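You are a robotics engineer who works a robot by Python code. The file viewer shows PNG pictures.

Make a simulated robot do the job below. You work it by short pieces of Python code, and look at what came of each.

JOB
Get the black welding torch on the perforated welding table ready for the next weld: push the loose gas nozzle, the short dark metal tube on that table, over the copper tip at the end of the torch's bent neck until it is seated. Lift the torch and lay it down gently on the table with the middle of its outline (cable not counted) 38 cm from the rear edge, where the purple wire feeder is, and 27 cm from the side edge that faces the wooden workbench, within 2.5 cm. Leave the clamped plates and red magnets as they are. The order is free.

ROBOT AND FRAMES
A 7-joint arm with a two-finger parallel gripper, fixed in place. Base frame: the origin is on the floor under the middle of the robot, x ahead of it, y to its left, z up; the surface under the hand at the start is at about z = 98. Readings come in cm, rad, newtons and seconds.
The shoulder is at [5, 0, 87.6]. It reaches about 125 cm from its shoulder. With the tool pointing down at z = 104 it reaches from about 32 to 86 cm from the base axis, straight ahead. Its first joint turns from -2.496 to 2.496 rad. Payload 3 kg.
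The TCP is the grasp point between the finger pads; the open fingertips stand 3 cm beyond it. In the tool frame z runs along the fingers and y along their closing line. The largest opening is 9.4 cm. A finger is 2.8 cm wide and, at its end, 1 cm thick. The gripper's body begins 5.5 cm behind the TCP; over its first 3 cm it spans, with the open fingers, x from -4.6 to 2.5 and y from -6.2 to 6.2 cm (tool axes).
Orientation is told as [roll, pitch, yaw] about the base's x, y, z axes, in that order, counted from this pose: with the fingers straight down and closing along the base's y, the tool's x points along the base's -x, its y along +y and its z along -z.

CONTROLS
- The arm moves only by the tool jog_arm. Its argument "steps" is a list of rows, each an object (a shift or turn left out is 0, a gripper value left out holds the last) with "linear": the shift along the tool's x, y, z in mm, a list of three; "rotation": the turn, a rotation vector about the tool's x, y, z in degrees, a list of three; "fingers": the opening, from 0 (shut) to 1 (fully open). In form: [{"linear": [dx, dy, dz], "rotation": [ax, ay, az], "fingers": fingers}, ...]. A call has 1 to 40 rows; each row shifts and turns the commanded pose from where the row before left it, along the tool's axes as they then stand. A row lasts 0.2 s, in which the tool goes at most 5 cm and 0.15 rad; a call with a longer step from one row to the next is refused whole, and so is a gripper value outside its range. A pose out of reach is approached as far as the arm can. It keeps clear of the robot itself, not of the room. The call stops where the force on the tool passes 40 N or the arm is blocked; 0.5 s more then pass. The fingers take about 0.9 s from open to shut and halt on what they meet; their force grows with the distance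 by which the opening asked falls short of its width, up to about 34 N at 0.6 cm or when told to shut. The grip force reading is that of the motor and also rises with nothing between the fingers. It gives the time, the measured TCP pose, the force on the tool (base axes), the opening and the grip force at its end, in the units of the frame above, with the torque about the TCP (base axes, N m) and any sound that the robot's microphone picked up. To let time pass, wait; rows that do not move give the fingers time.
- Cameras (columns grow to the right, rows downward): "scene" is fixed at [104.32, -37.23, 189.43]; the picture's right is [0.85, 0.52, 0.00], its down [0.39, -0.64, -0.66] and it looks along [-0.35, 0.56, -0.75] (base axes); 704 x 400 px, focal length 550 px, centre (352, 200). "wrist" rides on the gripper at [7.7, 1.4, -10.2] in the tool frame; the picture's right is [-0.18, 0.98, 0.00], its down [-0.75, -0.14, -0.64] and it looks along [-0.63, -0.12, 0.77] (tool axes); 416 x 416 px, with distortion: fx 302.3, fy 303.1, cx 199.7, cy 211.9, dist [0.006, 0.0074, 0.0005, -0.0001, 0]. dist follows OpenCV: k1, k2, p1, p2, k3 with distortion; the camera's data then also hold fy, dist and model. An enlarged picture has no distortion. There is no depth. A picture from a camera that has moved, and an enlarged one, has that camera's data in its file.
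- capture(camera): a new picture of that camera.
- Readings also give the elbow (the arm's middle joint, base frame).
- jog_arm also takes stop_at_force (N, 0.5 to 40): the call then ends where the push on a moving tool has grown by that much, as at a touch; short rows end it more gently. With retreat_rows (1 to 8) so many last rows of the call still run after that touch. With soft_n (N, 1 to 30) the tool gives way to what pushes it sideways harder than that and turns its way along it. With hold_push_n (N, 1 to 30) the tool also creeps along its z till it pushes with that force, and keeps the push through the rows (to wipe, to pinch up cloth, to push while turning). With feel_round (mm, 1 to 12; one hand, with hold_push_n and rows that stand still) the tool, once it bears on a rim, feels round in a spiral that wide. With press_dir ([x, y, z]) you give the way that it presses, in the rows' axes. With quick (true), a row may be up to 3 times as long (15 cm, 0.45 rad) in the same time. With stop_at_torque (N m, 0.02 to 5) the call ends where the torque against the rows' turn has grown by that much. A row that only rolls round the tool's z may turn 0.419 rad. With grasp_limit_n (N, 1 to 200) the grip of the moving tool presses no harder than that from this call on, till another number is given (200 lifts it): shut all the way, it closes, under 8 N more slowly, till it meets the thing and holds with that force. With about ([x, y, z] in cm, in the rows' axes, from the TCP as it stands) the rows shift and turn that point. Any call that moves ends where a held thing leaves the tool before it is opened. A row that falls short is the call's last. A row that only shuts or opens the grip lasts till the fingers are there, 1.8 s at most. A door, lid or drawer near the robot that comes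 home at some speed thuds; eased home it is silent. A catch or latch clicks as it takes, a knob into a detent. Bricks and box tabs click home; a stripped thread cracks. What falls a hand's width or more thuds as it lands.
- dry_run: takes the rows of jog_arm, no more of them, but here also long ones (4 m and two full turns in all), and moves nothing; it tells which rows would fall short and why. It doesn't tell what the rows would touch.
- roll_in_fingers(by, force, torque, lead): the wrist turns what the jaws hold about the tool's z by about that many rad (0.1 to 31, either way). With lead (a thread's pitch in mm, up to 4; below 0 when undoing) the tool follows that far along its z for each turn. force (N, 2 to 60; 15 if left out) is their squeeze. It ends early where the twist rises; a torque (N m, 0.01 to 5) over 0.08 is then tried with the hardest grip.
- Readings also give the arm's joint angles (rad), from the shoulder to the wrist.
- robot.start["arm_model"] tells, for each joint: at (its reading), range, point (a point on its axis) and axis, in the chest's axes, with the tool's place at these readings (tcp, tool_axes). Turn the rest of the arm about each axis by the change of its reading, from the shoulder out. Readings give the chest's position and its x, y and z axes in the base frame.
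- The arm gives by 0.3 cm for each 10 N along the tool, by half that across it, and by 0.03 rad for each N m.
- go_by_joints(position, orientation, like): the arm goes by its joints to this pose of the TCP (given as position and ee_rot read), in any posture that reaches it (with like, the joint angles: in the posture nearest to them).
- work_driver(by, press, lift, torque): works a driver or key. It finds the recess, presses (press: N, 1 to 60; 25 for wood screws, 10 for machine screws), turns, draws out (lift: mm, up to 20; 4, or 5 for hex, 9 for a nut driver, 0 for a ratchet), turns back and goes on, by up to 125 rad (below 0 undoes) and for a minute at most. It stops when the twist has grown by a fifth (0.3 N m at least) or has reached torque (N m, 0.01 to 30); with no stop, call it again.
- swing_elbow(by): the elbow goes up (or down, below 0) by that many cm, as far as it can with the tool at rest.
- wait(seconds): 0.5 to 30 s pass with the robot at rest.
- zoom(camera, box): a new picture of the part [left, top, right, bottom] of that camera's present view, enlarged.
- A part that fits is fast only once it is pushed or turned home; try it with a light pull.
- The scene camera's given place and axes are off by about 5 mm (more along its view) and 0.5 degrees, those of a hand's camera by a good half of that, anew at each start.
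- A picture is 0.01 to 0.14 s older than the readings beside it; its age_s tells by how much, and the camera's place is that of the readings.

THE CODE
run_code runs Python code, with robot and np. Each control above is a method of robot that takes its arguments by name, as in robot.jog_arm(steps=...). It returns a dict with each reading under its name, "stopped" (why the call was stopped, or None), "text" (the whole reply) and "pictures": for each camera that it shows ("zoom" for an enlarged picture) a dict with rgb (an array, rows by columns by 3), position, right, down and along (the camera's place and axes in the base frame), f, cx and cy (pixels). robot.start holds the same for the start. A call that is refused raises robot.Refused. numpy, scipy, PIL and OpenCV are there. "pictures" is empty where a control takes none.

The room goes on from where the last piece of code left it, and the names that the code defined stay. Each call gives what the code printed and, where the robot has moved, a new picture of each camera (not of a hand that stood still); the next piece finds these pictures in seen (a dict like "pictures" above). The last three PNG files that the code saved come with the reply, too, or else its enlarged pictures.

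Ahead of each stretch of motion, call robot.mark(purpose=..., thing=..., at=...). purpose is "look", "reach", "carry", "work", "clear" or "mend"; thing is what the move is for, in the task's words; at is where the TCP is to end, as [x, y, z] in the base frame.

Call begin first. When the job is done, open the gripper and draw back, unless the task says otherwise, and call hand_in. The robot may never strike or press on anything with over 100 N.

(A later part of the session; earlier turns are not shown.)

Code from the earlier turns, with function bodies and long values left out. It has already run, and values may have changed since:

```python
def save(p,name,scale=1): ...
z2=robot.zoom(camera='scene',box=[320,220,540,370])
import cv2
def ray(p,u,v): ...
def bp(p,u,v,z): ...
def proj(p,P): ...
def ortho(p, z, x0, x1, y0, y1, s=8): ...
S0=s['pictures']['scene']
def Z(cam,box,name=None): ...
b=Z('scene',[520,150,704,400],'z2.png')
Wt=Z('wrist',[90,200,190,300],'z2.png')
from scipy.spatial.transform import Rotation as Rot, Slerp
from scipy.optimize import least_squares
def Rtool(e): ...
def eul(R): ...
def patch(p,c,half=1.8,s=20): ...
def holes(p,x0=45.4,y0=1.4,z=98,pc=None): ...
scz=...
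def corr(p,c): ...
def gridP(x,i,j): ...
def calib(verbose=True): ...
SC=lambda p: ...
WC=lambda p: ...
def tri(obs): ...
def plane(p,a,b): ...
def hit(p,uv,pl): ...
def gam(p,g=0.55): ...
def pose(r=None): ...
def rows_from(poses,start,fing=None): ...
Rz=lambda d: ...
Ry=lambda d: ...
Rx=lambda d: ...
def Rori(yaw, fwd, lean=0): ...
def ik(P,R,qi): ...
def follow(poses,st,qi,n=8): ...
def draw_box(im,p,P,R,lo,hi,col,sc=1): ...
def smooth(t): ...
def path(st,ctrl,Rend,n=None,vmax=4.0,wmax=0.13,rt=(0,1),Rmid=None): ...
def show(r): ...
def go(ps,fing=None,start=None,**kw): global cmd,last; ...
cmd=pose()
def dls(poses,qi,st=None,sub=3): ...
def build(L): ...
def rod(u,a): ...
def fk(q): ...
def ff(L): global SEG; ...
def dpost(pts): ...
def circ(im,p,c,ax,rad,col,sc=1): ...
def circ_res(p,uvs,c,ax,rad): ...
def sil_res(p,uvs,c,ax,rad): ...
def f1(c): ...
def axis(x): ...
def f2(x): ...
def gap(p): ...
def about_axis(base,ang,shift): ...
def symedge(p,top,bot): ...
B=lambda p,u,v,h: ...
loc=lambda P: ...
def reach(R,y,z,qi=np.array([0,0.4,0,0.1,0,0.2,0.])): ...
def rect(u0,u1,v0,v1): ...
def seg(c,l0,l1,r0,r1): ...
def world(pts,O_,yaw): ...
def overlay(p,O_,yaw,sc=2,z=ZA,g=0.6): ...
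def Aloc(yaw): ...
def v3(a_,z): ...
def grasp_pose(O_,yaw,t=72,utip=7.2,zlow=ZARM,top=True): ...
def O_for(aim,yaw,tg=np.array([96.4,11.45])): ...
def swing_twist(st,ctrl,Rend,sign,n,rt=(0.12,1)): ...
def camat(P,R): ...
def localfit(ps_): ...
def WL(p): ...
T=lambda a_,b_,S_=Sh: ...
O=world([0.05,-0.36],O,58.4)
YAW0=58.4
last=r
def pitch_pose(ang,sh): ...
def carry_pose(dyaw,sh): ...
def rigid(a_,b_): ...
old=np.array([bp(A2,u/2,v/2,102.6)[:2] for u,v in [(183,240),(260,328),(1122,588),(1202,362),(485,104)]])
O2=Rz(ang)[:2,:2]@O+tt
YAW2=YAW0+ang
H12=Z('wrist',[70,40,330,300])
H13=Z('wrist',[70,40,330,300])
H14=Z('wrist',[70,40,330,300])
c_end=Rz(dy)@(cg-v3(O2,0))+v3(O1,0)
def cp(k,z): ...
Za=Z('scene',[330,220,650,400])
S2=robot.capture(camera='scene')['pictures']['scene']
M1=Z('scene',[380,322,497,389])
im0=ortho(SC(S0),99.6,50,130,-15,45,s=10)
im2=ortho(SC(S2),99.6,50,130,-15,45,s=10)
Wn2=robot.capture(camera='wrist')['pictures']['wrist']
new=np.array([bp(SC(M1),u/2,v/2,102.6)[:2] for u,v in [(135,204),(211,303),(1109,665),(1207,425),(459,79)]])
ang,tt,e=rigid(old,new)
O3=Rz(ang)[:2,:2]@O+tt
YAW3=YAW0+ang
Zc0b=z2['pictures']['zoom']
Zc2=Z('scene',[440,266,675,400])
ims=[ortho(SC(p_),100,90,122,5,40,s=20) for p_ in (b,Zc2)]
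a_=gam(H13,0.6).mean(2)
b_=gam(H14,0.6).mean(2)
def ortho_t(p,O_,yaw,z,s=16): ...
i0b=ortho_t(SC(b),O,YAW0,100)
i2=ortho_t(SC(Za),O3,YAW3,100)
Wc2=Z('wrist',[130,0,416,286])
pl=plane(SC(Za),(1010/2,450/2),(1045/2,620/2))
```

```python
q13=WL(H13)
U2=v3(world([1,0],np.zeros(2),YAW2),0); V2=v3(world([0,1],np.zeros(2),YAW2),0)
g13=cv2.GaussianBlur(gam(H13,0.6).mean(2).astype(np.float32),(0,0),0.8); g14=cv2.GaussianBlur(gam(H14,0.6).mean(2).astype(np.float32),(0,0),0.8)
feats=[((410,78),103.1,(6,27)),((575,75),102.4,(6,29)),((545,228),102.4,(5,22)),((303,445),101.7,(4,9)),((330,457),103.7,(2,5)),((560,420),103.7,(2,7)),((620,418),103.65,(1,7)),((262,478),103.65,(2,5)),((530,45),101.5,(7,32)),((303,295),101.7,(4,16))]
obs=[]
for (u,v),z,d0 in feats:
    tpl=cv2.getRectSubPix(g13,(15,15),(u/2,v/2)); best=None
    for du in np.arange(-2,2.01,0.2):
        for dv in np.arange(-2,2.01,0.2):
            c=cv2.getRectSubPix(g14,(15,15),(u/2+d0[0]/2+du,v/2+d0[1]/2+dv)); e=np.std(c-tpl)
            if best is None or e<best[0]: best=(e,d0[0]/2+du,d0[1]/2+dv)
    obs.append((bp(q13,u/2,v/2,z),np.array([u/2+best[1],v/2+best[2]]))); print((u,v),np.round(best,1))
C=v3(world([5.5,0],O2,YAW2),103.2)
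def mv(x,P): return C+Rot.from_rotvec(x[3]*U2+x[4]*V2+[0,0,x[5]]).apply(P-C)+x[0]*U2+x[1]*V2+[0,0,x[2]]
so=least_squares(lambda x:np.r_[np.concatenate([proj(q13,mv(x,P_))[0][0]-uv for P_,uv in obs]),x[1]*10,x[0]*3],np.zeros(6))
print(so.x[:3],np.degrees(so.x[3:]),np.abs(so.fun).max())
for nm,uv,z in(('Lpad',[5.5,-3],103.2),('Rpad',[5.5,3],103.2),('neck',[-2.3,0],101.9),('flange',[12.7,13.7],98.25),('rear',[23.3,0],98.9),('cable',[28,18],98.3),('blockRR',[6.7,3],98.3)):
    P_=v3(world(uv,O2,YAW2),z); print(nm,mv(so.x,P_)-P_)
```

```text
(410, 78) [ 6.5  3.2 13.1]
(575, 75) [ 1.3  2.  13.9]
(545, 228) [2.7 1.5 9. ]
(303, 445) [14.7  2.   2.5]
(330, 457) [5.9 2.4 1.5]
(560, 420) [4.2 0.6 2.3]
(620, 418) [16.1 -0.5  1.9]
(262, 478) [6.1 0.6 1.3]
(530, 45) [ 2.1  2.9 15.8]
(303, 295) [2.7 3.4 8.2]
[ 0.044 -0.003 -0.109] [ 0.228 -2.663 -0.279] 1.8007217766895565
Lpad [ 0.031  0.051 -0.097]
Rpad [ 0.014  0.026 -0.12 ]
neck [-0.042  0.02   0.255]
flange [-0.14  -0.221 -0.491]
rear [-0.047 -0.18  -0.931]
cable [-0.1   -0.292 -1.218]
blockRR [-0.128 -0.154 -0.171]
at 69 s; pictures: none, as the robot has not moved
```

```python
U3=v3(world([1,0],np.zeros(2),YAW3),0); V3=v3(world([0,1],np.zeros(2),YAW3),0)
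Pn=Rz(YAW3-YAW2)@(np.array([78.38,10.60,104.36])-v3(O2,0))+v3(O3,0)-0.1*U3; Rn=Rori(YAW3+180,-72.8)
ps=path(cmd,[Pn+[0,0,3.4],Pn+[0,0,1.9]],Rn,n=6)
t=robot.dry_run(steps=rows_from(ps+[(Pn,Rn)],cmd))['text']; print(Pn,t)
qs=dls(ps+[(Pn,Rn)],last['joint angles']); print(qs[-1],fk(qs[-1])[2][9],dpost(fk(qs[-1])[2]))
```

```text
[ 86.023   9.209 104.36 ] every row is in reach
[0.05  0.266 0.147 0.364 1.409 0.321 0.937] [ 51.161 -10.957 128.543] 13.227007886951236
at 69 s; pictures: scene, wrist
```

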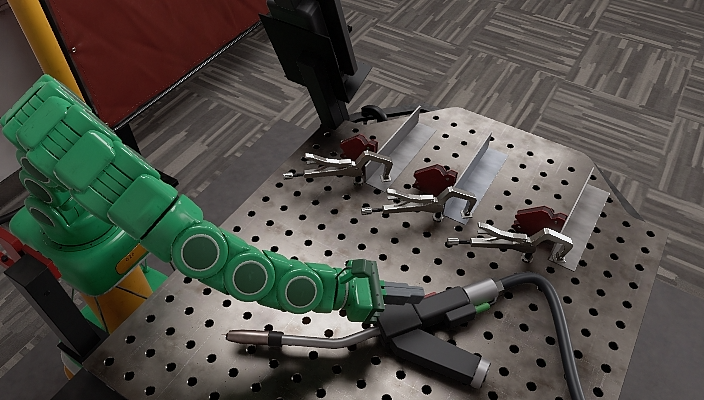

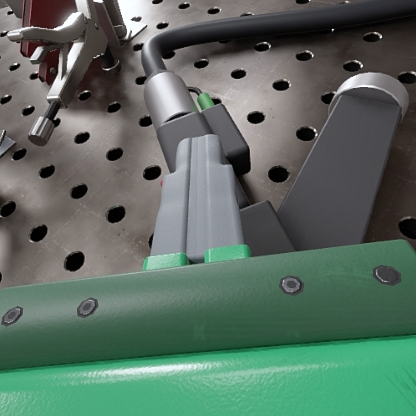

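```python
Uo3=v3(world([1,0],np.zeros(2),YAW0),0); Vo3=v3(world([0,1],np.zeros(2),YAW0),0)
for nm,uv,vv in(('screw lo',(121,177),-3.1),('screw hi',(108,221),-3.1),('rear bottom',(156,166),-2.95),('rear split',(146,206),-2.95),('rear top',(136,250),-2.95),('red',(231,237),-3.0),('body bot',(160,196),-2.1)):
    X=hit(WC(Wt),uv,(Vo3,Vo3@v3(O,0)+vv)); print(nm,((X-v3(O,0))@Uo3).round(2),X[2].round(2))
save(cv2.resize(gam(Wt,0.5)[130:330,50:300],None,fx=4,fy=4,interpolation=cv2.INTER_CUBIC),'z1.png')
```

```text
screw lo 5.61 99.47
screw hi 5.61 102.02
rear bottom 6.92 98.19
rear split 6.96 100.59
rear top 7.03 103.04
red 10.78 101.15
body bot 7.46 99.08
at 69 s; pictures: z1.png
```

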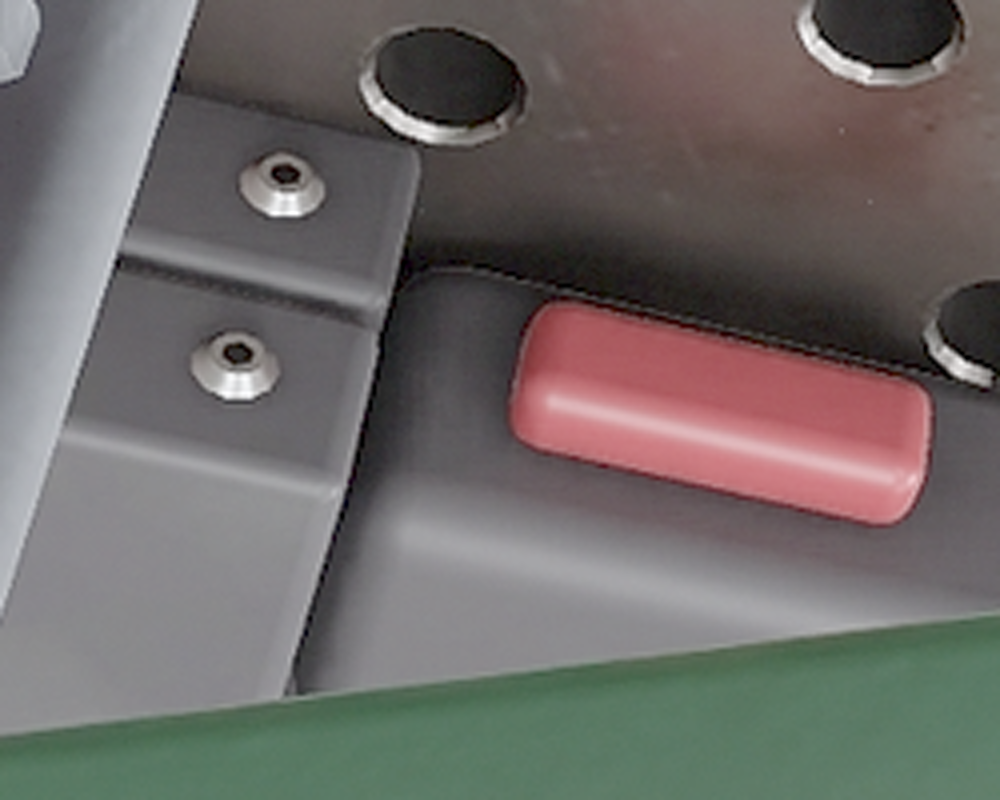

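```python
robot.mark(purpose='mend',thing='welding torch',at=[float(v) for v in Pn])
r=go(ps,[0.8]*len(ps))
c1=cmd[0].copy()
if r['opening']>7:
    r=go([(c1-[0,0,z],cmd[1]) for z in [0.45,0.9,1.3,1.55,1.7,1.82,1.94,2.05,2.15,2.25,2.35,2.45,2.55]],stop_at_force=4)
print(pose()[0]-Pn, (pose()[0]-Pn)@U3,(pose()[0]-Pn)@V3)
H16=Z('wrist',[70,40,330,300])
a_=gam(H12,0.6).mean(2); b_=gam(H16,0.6).mean(2)
save(np.stack([a_,b_,b_],-1).astype(np.uint8),'z1.png',2)
L3=Z('scene',[345,272,462,339]); save(gam(L3,0.55),'z3.png',2)
```

```text
{'stopped': None, 'time': 71.4, 'position': [86.04, 9.12, 106.25], 'ee_rot': [0.01, 1.269, -2.203], 'contact_force': [-0.6, 0.3, -0.8], 'wrist_torque': [-0.01, -0.03, -0.03], 'opening': 7.55, 'gripper_force': 0.1, 'joint angles': [0.051, 0.262, 0.145, 0.361, 1.396, 0.319, 0.967], 'elbow': [50.68, -10.84, 129.32]}
["joints allow a turn about the tool's z of: [1.92, -4.189]"]
err [ 0.017 -0.089 -0.01 ] [-0.175 -0.082 -0.185]
{'stopped': "stopped in row 8: the force on the tool changed by as much as was asked; the commanded pose now lies on the row's line, as far along as the tool got", 'time': 73.4, 'position': [85.97, 9.08, 104.45], 'ee_rot': [0.015, 1.271, -2.201], 'contact_force': [0.1, 0.3, 0.5], 'wrist_torque': [0.01, -0.01, 0.0], 'opening': 7.55, 'gripper_force': 0.0, 'joint angles': [0.038, 0.269, 0.161, 0.363, 1.398, 0.318, 0.925], 'elbow': [50.95, -11.18, 128.05]}
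["joints allow a turn about the tool's z of: [2.094, -4.189]", "stopped in row 8: the force on the tool changed by as much as was asked; the commanded pose now lies on the row's line, as far along as the tool got"]
err [-0.053 -0.129  0.74 ] [-0.132 -0.218 -0.344]
[-0.053 -0.129  0.09 ] -0.13484092008108825 0.03437733101354829
at 74 s; pictures: scene, wrist, z1.png, z3.png
```

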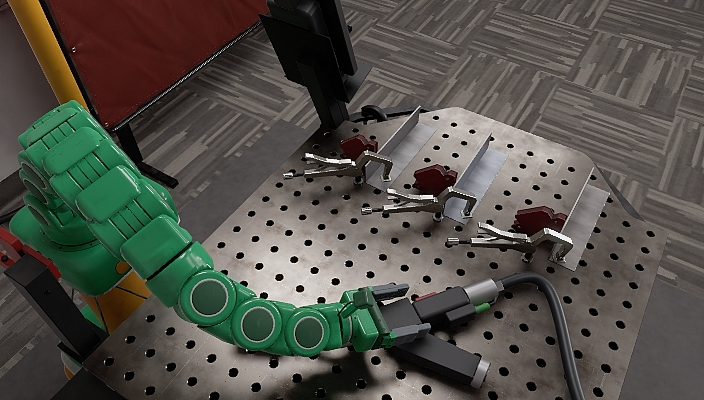

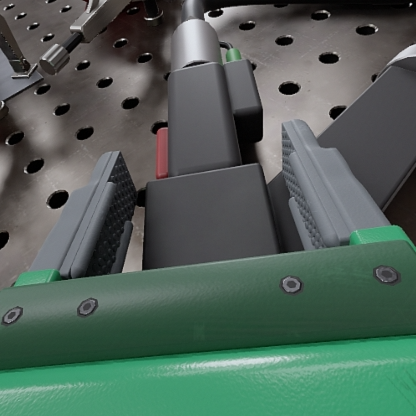

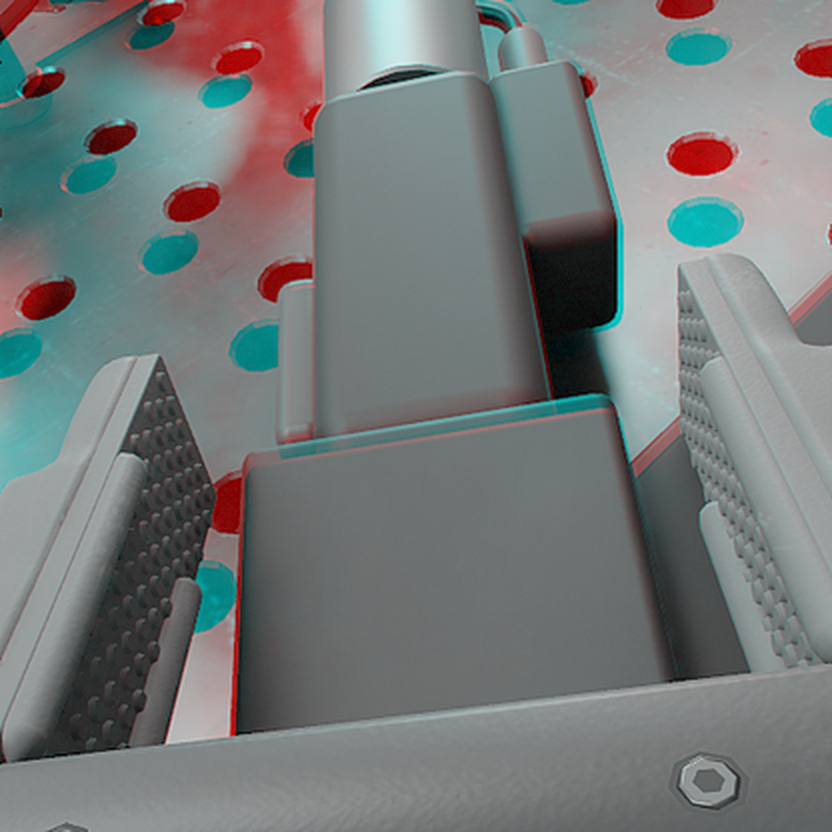

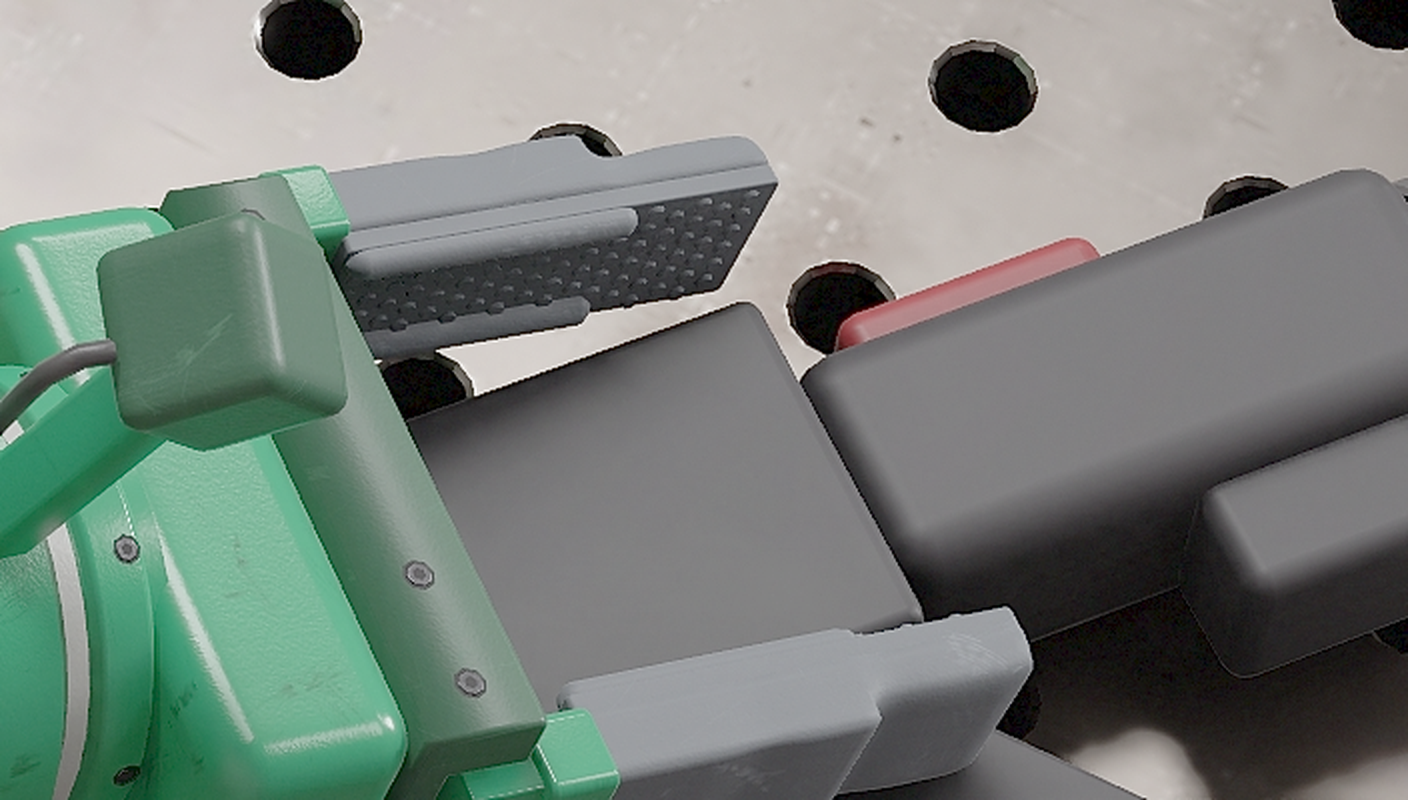

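```python
r=go([(cmd[0]+0.3*U3-0.15*V3+[0,0,-0.05],cmd[1])]+[(cmd[0]+0.3*U3-0.15*V3+[0,0,-0.2],cmd[1])]*3,[0.0]*4)
H17=Z('wrist',[70,40,330,300])
Pgr,Rgr=pose(); cg,Rcg=cmd[0]+[0,0,0.2],cmd[1].copy()
def slip(Href,Hn):
    ga=cv2.GaussianBlur(gam(Href,0.6).mean(2).astype(np.float32),(0,0),0.8); gb=cv2.GaussianBlur(gam(Hn,0.6).mean(2).astype(np.float32),(0,0),0.8)
    save(np.stack([ga,gb,gb],-1).astype(np.uint8),'slip.png',2)
    out=[]
    for u,v,w,h in[(172,227,11,7),(266,211,9,7),(274,113,12,8),(203,41,14,8)]:
        tpl=ga[v-h:v+h+1,u-w:u+w+1]; x0,y0=u-w-14,max(0,v-h-20)
        m=cv2.matchTemplate(gb[y0:v+h+40,x0:u+w+15],tpl,cv2.TM_CCOEFF_NORMED); _,mx,_,l=cv2.minMaxLoc(m)
        out.append((l[0]+x0+w-u,l[1]+y0+h-v,round(mx,2)))
    print('slip px',out)
FLp=v3(world([12.7,13.7],O3,YAW3),98.25)
def hang(phi,z,dyaw=0,sh=np.zeros(3)):
    Q=rod(U3,np.radians(phi)); p=FLp+Q@(cg-FLp); o=v3(O3,0)
    return o+Rz(dyaw)@(p-o)+sh+[0,0,z],Rz(dyaw)@Q@Rcg
robot.mark(purpose='carry',thing='welding torch',at=[float(v) for v in c_end])
ps=[hang(11*smooth(t),0.15*min(1,3*t)) for t in np.linspace(0,1,8)[1:]]
r=go(ps+ps[-1:]*2,[0.0]*9)
def load(r):
    F=np.array(r.get('mean force',r['contact_force'])); T_=np.array(r['wrist_torque'])*100; P,R=pose(r)
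    u=R[:,2].copy();u[2]=0;u/=np.linalg.norm(u);v=np.array([u[1],-u[0],0])
    print('F',F,'load at u,v from TCP',round(T_@v/F[2],2),round(-T_@u/F[2],2),'tz',T_[2])
load(r)
H18=Z('wrist',[70,40,330,300]); slip(H17,H18)
Za=Z('scene',[330,220,650,400]); save(gam(Za,0.7),'z3.png',2)
```

```text
{'stopped': None, 'time': 74.4, 'position': [86.06, 9.29, 104.38], 'ee_rot': [0.011, 1.272, -2.2], 'contact_force': [-1.1, -2.7, 5.2], 'wrist_torque': [-0.02, 0.11, 0.45], 'opening': 6.37, 'gripper_force': 33.4, 'joint angles': [0.037, 0.269, 0.159, 0.363, 1.4, 0.318, 0.927], 'elbow': [51.07, -11.12, 128.05]}
['mean force: [-1.4, -2.92, 5.77]', "joints allow a turn about the tool's z of: [2.094, -4.189]"]
err [ 0.032 -0.12   0.13 ] [0.086 0.021 0.276]
{'stopped': None, 'time': 76.3, 'position': [87.41, 8.66, 106.93], 'ee_rot': [-0.547, 1.203, -2.72], 'contact_force': [0.2, 1.4, -16.2], 'wrist_torque': [-0.4, 0.33, 0.27], 'opening': 5.98, 'gripper_force': 33.9, 'joint angles': [0.103, 0.279, 0.098, 0.325, 1.356, 0.356, 1.274], 'elbow': [52.17, -11.14, 128.69]}
['mean force: [-0.54, 1.51, -16.06]', "joints allow a turn about the tool's z of: [1.745, -4.538]"]
err [ 0.226  0.108 -0.219] [-0.749  0.597  0.88 ]
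F [ -0.54   1.51 -16.06] load at u,v from TCP 3.21 0.38 tz 27.0
slip px [(0, 10, 0.91), (0, 7, 0.99), (3, 7, 0.99), (4, 12, 0.97)]
at 76 s; pictures: scene, wrist, slip.png, z3.png
```

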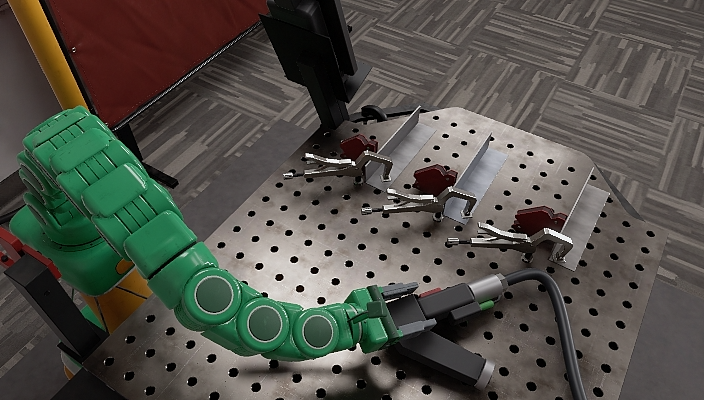

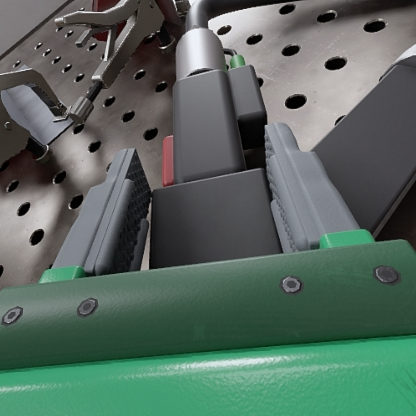

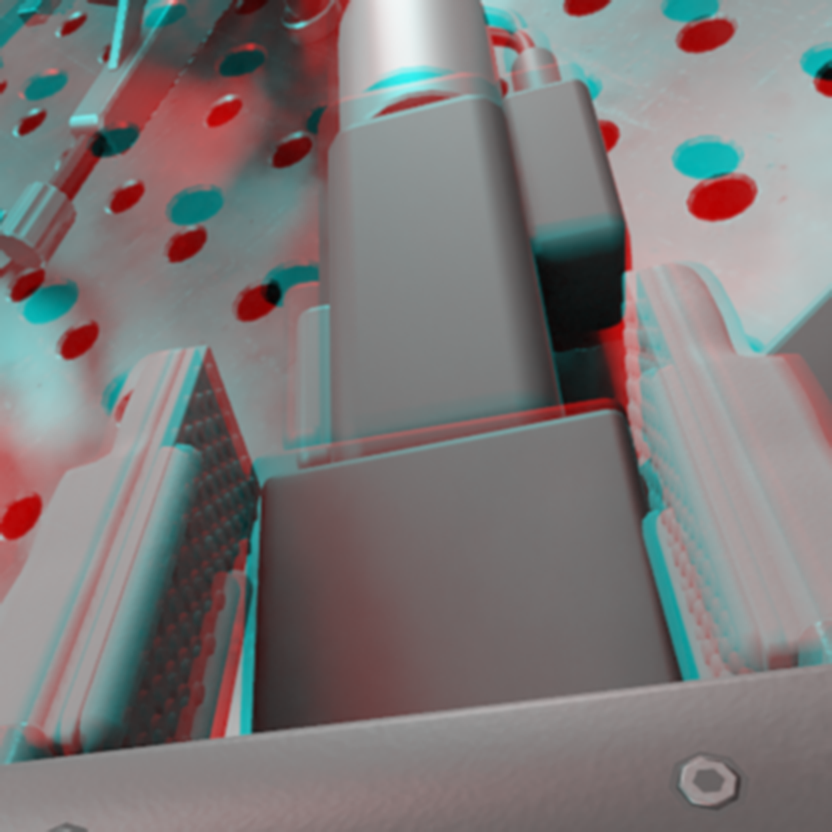

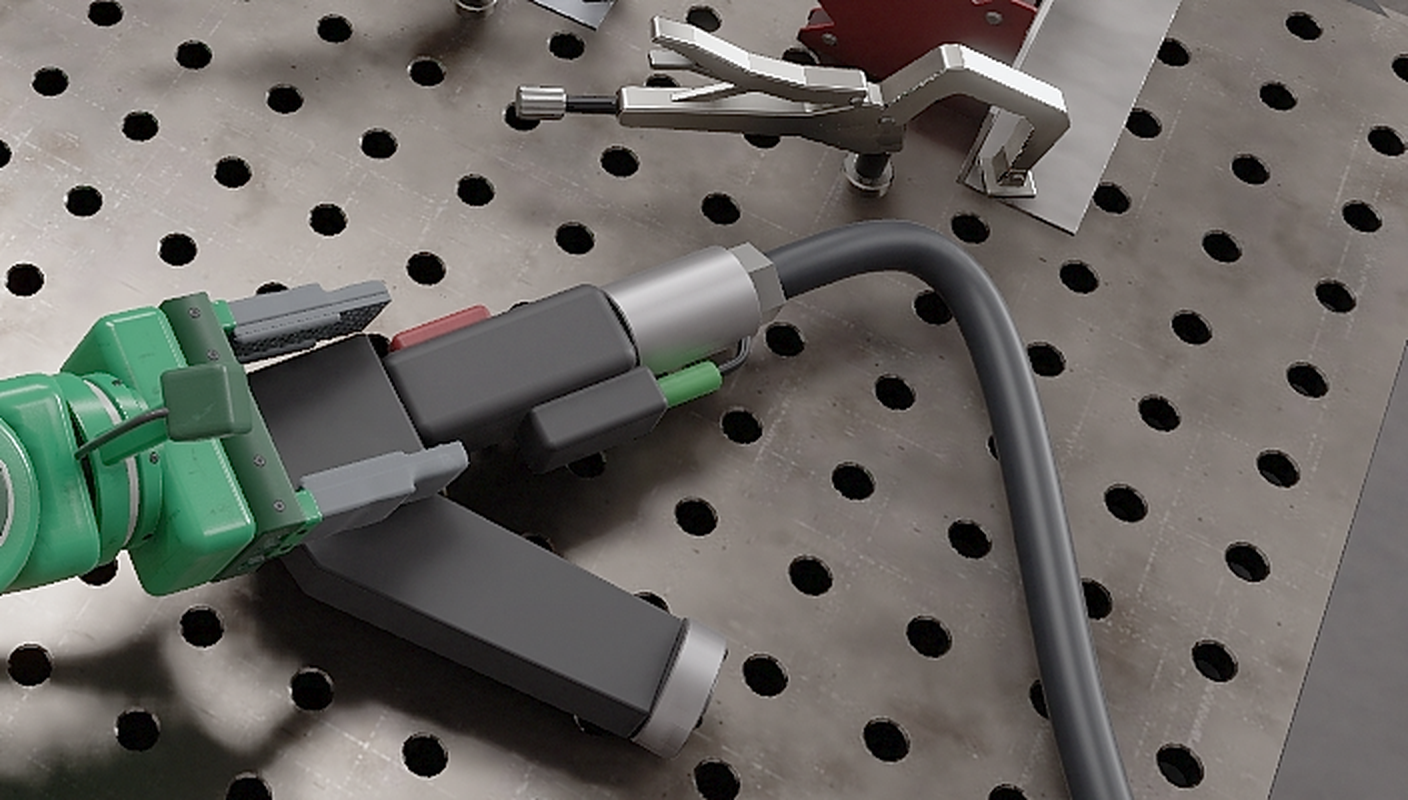

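```python
r=robot.wait(seconds=0.6); last=r; show(r); load(r)
H19=Z('wrist',[70,40,330,300]); slip(H18,H19); save(gam(H19,0.6),'z1.png',2)
```

```text
{'stopped': None, 'time': 76.9, 'position': [87.39, 8.64, 106.95], 'ee_rot': [-0.547, 1.203, -2.72], 'contact_force': [-0.5, 2.4, -16.1], 'wrist_torque': [-0.36, 0.31, 0.38], 'opening': 5.98, 'gripper_force': 33.6, 'joint angles': [0.103, 0.279, 0.098, 0.325, 1.356, 0.356, 1.272], 'elbow': [52.4, -11.22, 128.89]}
['mean force: [-0.47, 1.28, -16.26]']
F [ -0.47   1.28 -16.26] load at u,v from TCP 2.89 0.41 tz 38.0
slip px [(0, 0, 1.0), (1, 0, 1.0), (0, 1, 1.0), (0, 1, 1.0)]
at 77 s; pictures: scene, wrist, slip.png, z1.png
```

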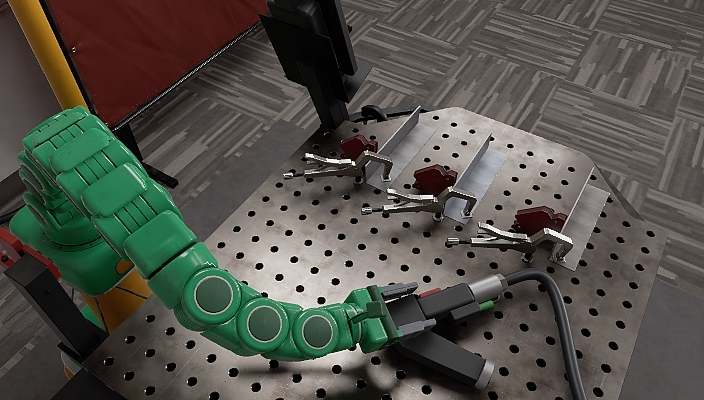

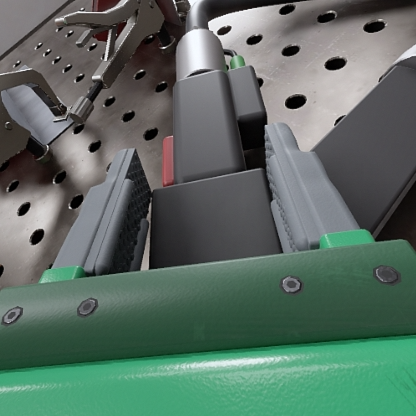

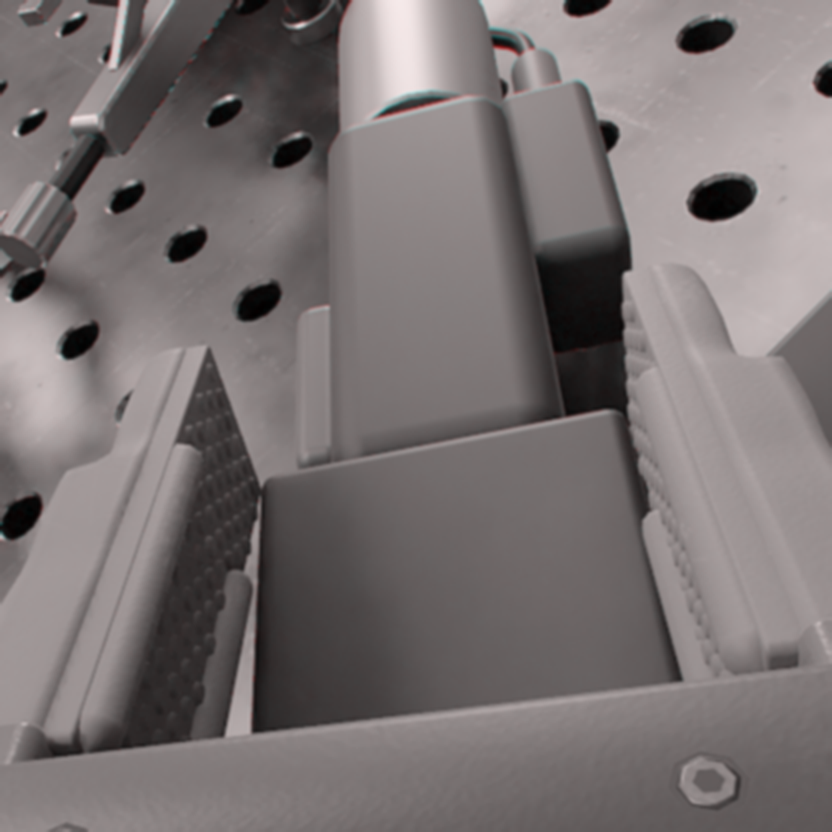

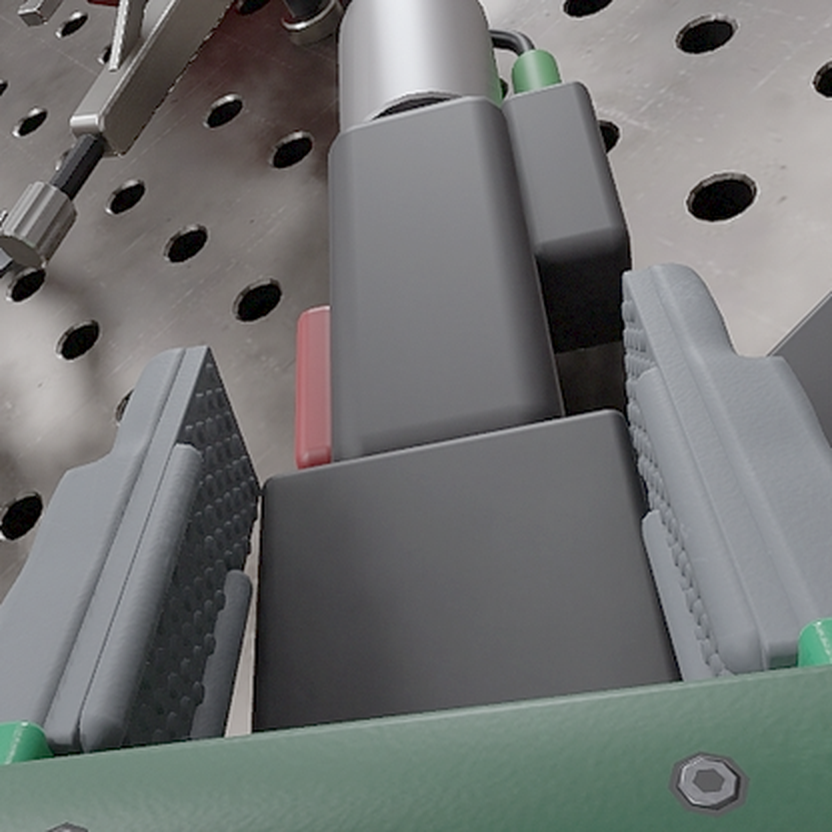

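```python
def step(dx,dy_,dz=0,dyaw=0,n=6,**kw):
    global Hprev
    p0,R0_=cmd[0].copy(),cmd[1].copy()
    ps=[(p0+np.array([dx,dy_,dz])*smooth(t),Rz(dyaw*smooth(t))@R0_) for t in np.linspace(0,1,n+1)[1:]]
    r=go(ps,[0.0]*len(ps),**kw); load(r)
    Hn=Z('wrist',[70,40,330,300]); slip(H19,Hn); Hprev=Hn
    return r
r=step(3.6,2.8,0.3,0)
Za=Z('scene',[360,200,704,400]); save(gam(Za,0.7),'z3.png',2)
```

```text
{'stopped': None, 'time': 79.4, 'position': [90.83, 11.51, 107.33], 'ee_rot': [-0.56, 1.212, -2.749], 'contact_force': [-0.4, -0.5, -15.6], 'wrist_torque': [-0.54, 0.32, -0.41], 'opening': 5.98, 'gripper_force': 33.5, 'joint angles': [0.059, 0.304, 0.086, 0.29, 1.384, 0.347, 1.349], 'elbow': [54.62, -8.63, 127.62]}
["joints allow a turn about the tool's z of: [1.571, -4.712]"]
err [ 0.046  0.158 -0.119] [-0.3    0.231 -0.085]
F [ -0.4  -0.5 -15.6] load at u,v from TCP 4.02 -0.21 tz -41.0
slip px [(0, 0, 0.97), (-2, 1, 1.0), (0, 3, 1.0), (0, 4, 0.99)]
at 79 s; pictures: scene, wrist, slip.png, z3.png
```

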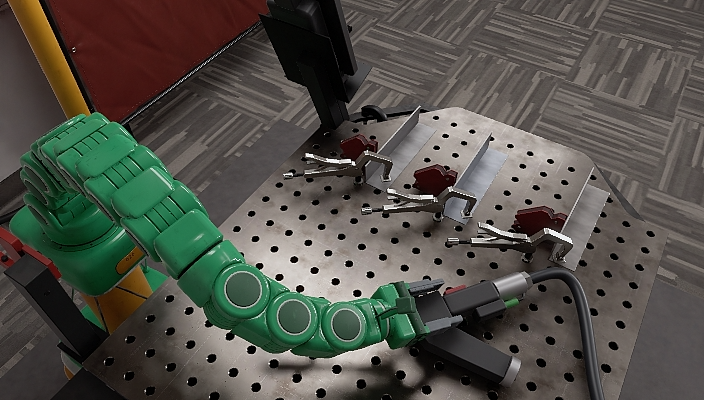

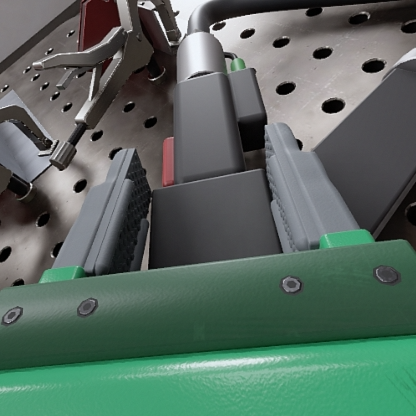

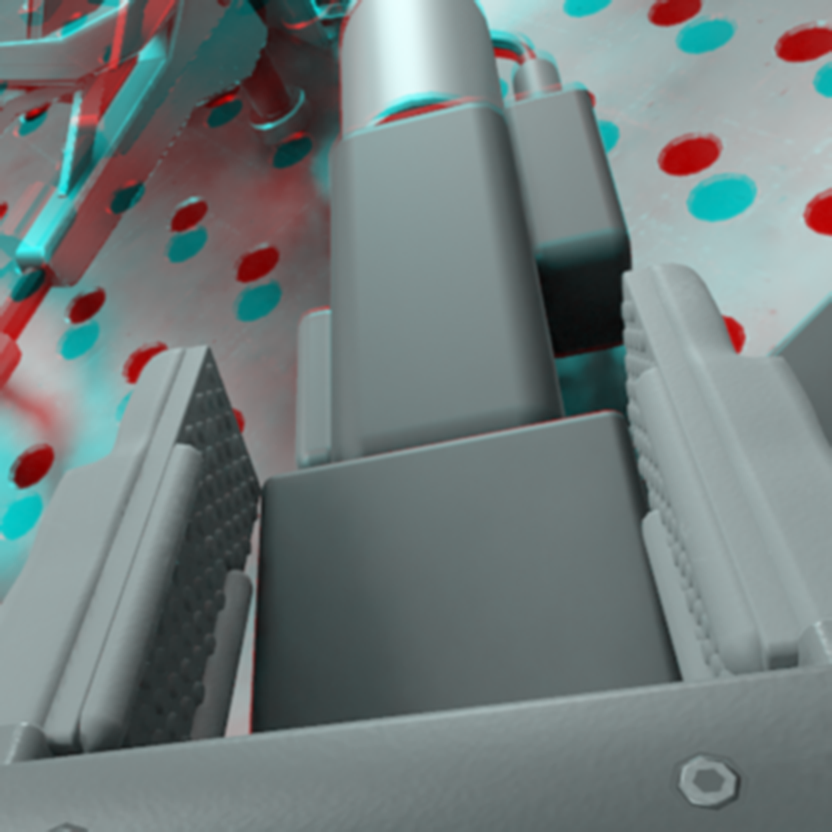

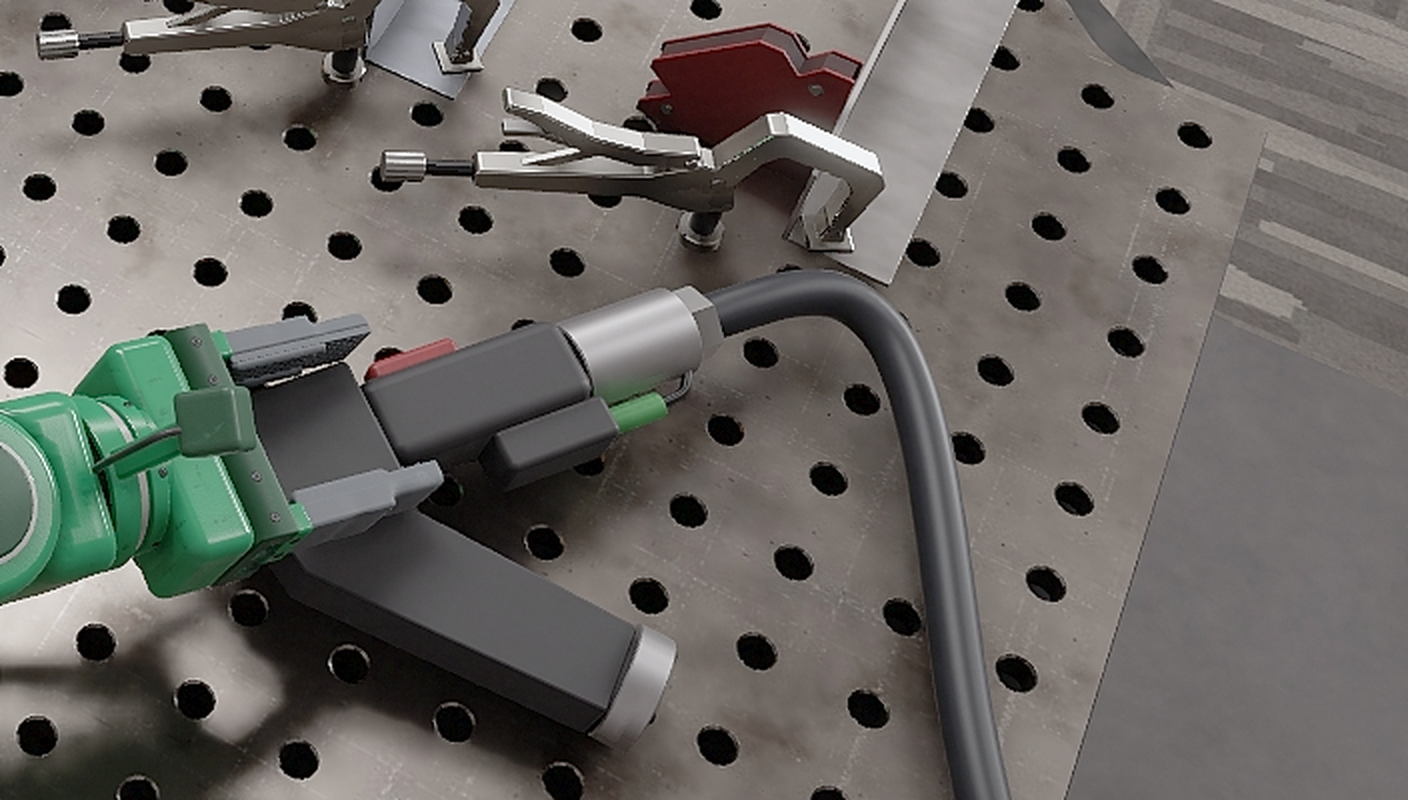

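```python
r=step(3.6,0.8,0.0,-7)
Za=Z('scene',[360,200,704,400]); save(gam(Za,0.7),'z3.png',2)
```

```text
{'stopped': None, 'time': 81.0, 'position': [94.35, 12.37, 107.28], 'ee_rot': [-0.614, 1.217, -2.892], 'contact_force': [-0.6, 2.8, -15.5], 'wrist_torque': [-0.29, 0.17, 0.54], 'opening': 5.98, 'gripper_force': 33.7, 'joint angles': [0.01, 0.318, 0.094, 0.272, 1.431, 0.312, 1.395], 'elbow': [55.53, -6.58, 126.2]}
["joints allow a turn about the tool's z of: [1.571, -4.712]"]
err [-0.034  0.218 -0.169] [0.843 0.263 1.624]
F [ -0.6   2.8 -15.5] load at u,v from TCP 2.15 -0.32 tz 54.0
slip px [(1, 0, 0.9), (1, 1, 1.0), (0, 5, 0.99), (-4, 8, 0.97)]
at 81 s; pictures: scene, wrist, slip.png, z3.png
```

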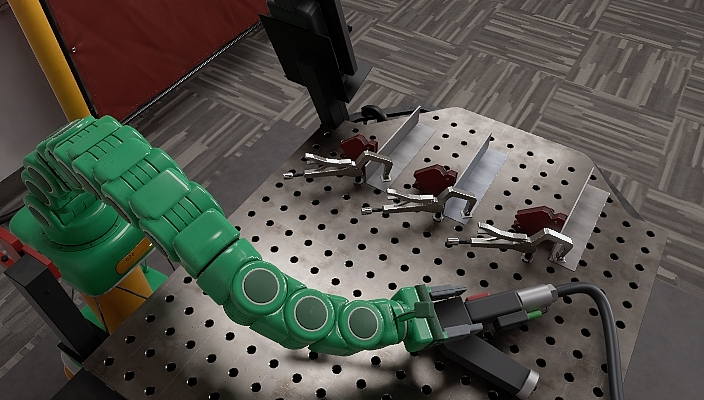

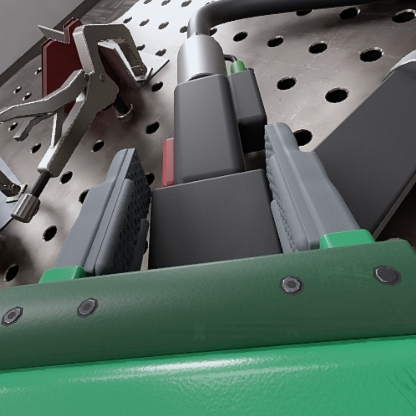

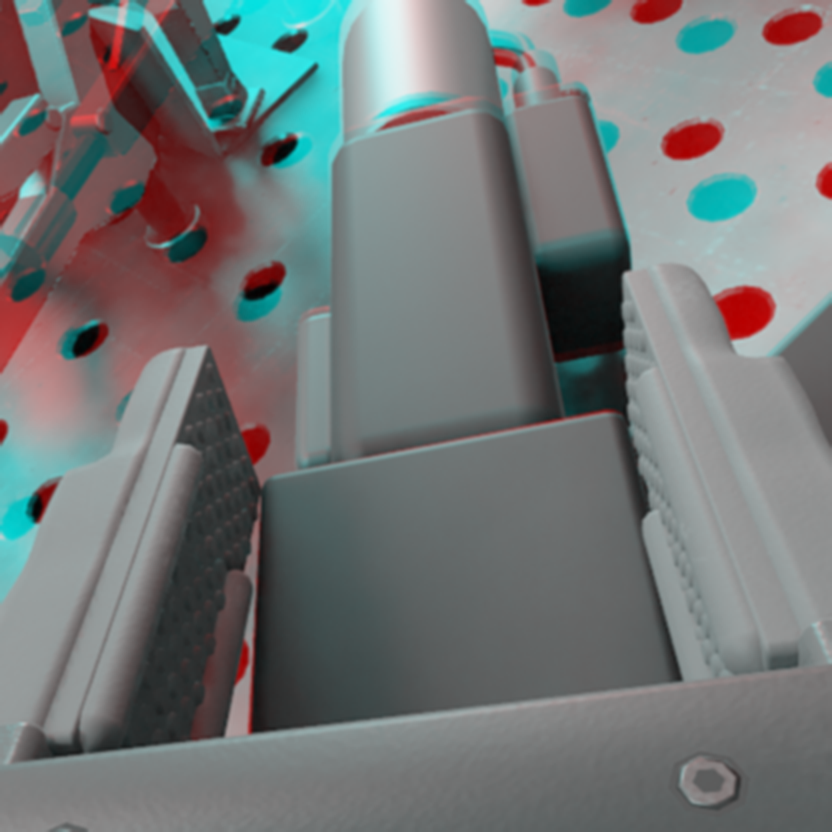

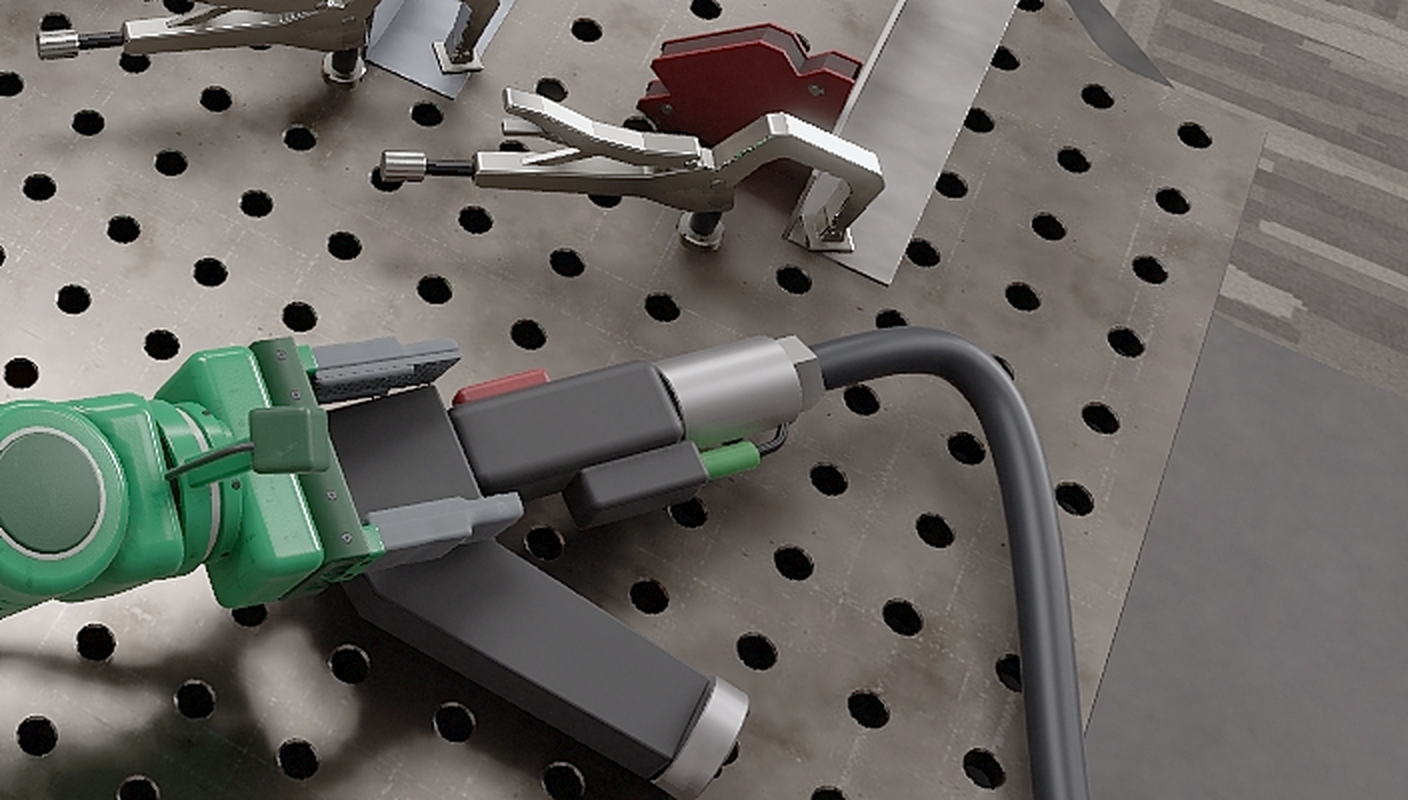

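```python
K1=Z('scene',[430,320,571,400]); save(gam(K1,0.55),'z1.png',2)
K2=Z('wrist',[256,30,416,190]); save(gam(K2,0.55),'z2.png',2)
r=robot.wait(seconds=0.5); last=r; show(r); load(r)
```

```text
{'stopped': None, 'time': 81.5, 'position': [94.35, 12.37, 107.29], 'ee_rot': [-0.614, 1.217, -2.892], 'contact_force': [-1.5, 2.8, -15.2], 'wrist_torque': [-0.22, 0.27, 0.53], 'opening': 5.98, 'gripper_force': 33.1, 'joint angles': [0.01, 0.318, 0.094, 0.272, 1.431, 0.312, 1.396], 'elbow': [55.53, -6.58, 126.2]}
['mean force: [-1.1, 2.66, -15.62]']
F [ -1.1    2.66 -15.62] load at u,v from TCP 2.18 0.47 tz 53.0
at 81 s; pictures: scene, wrist, z1.png, z2.png
```

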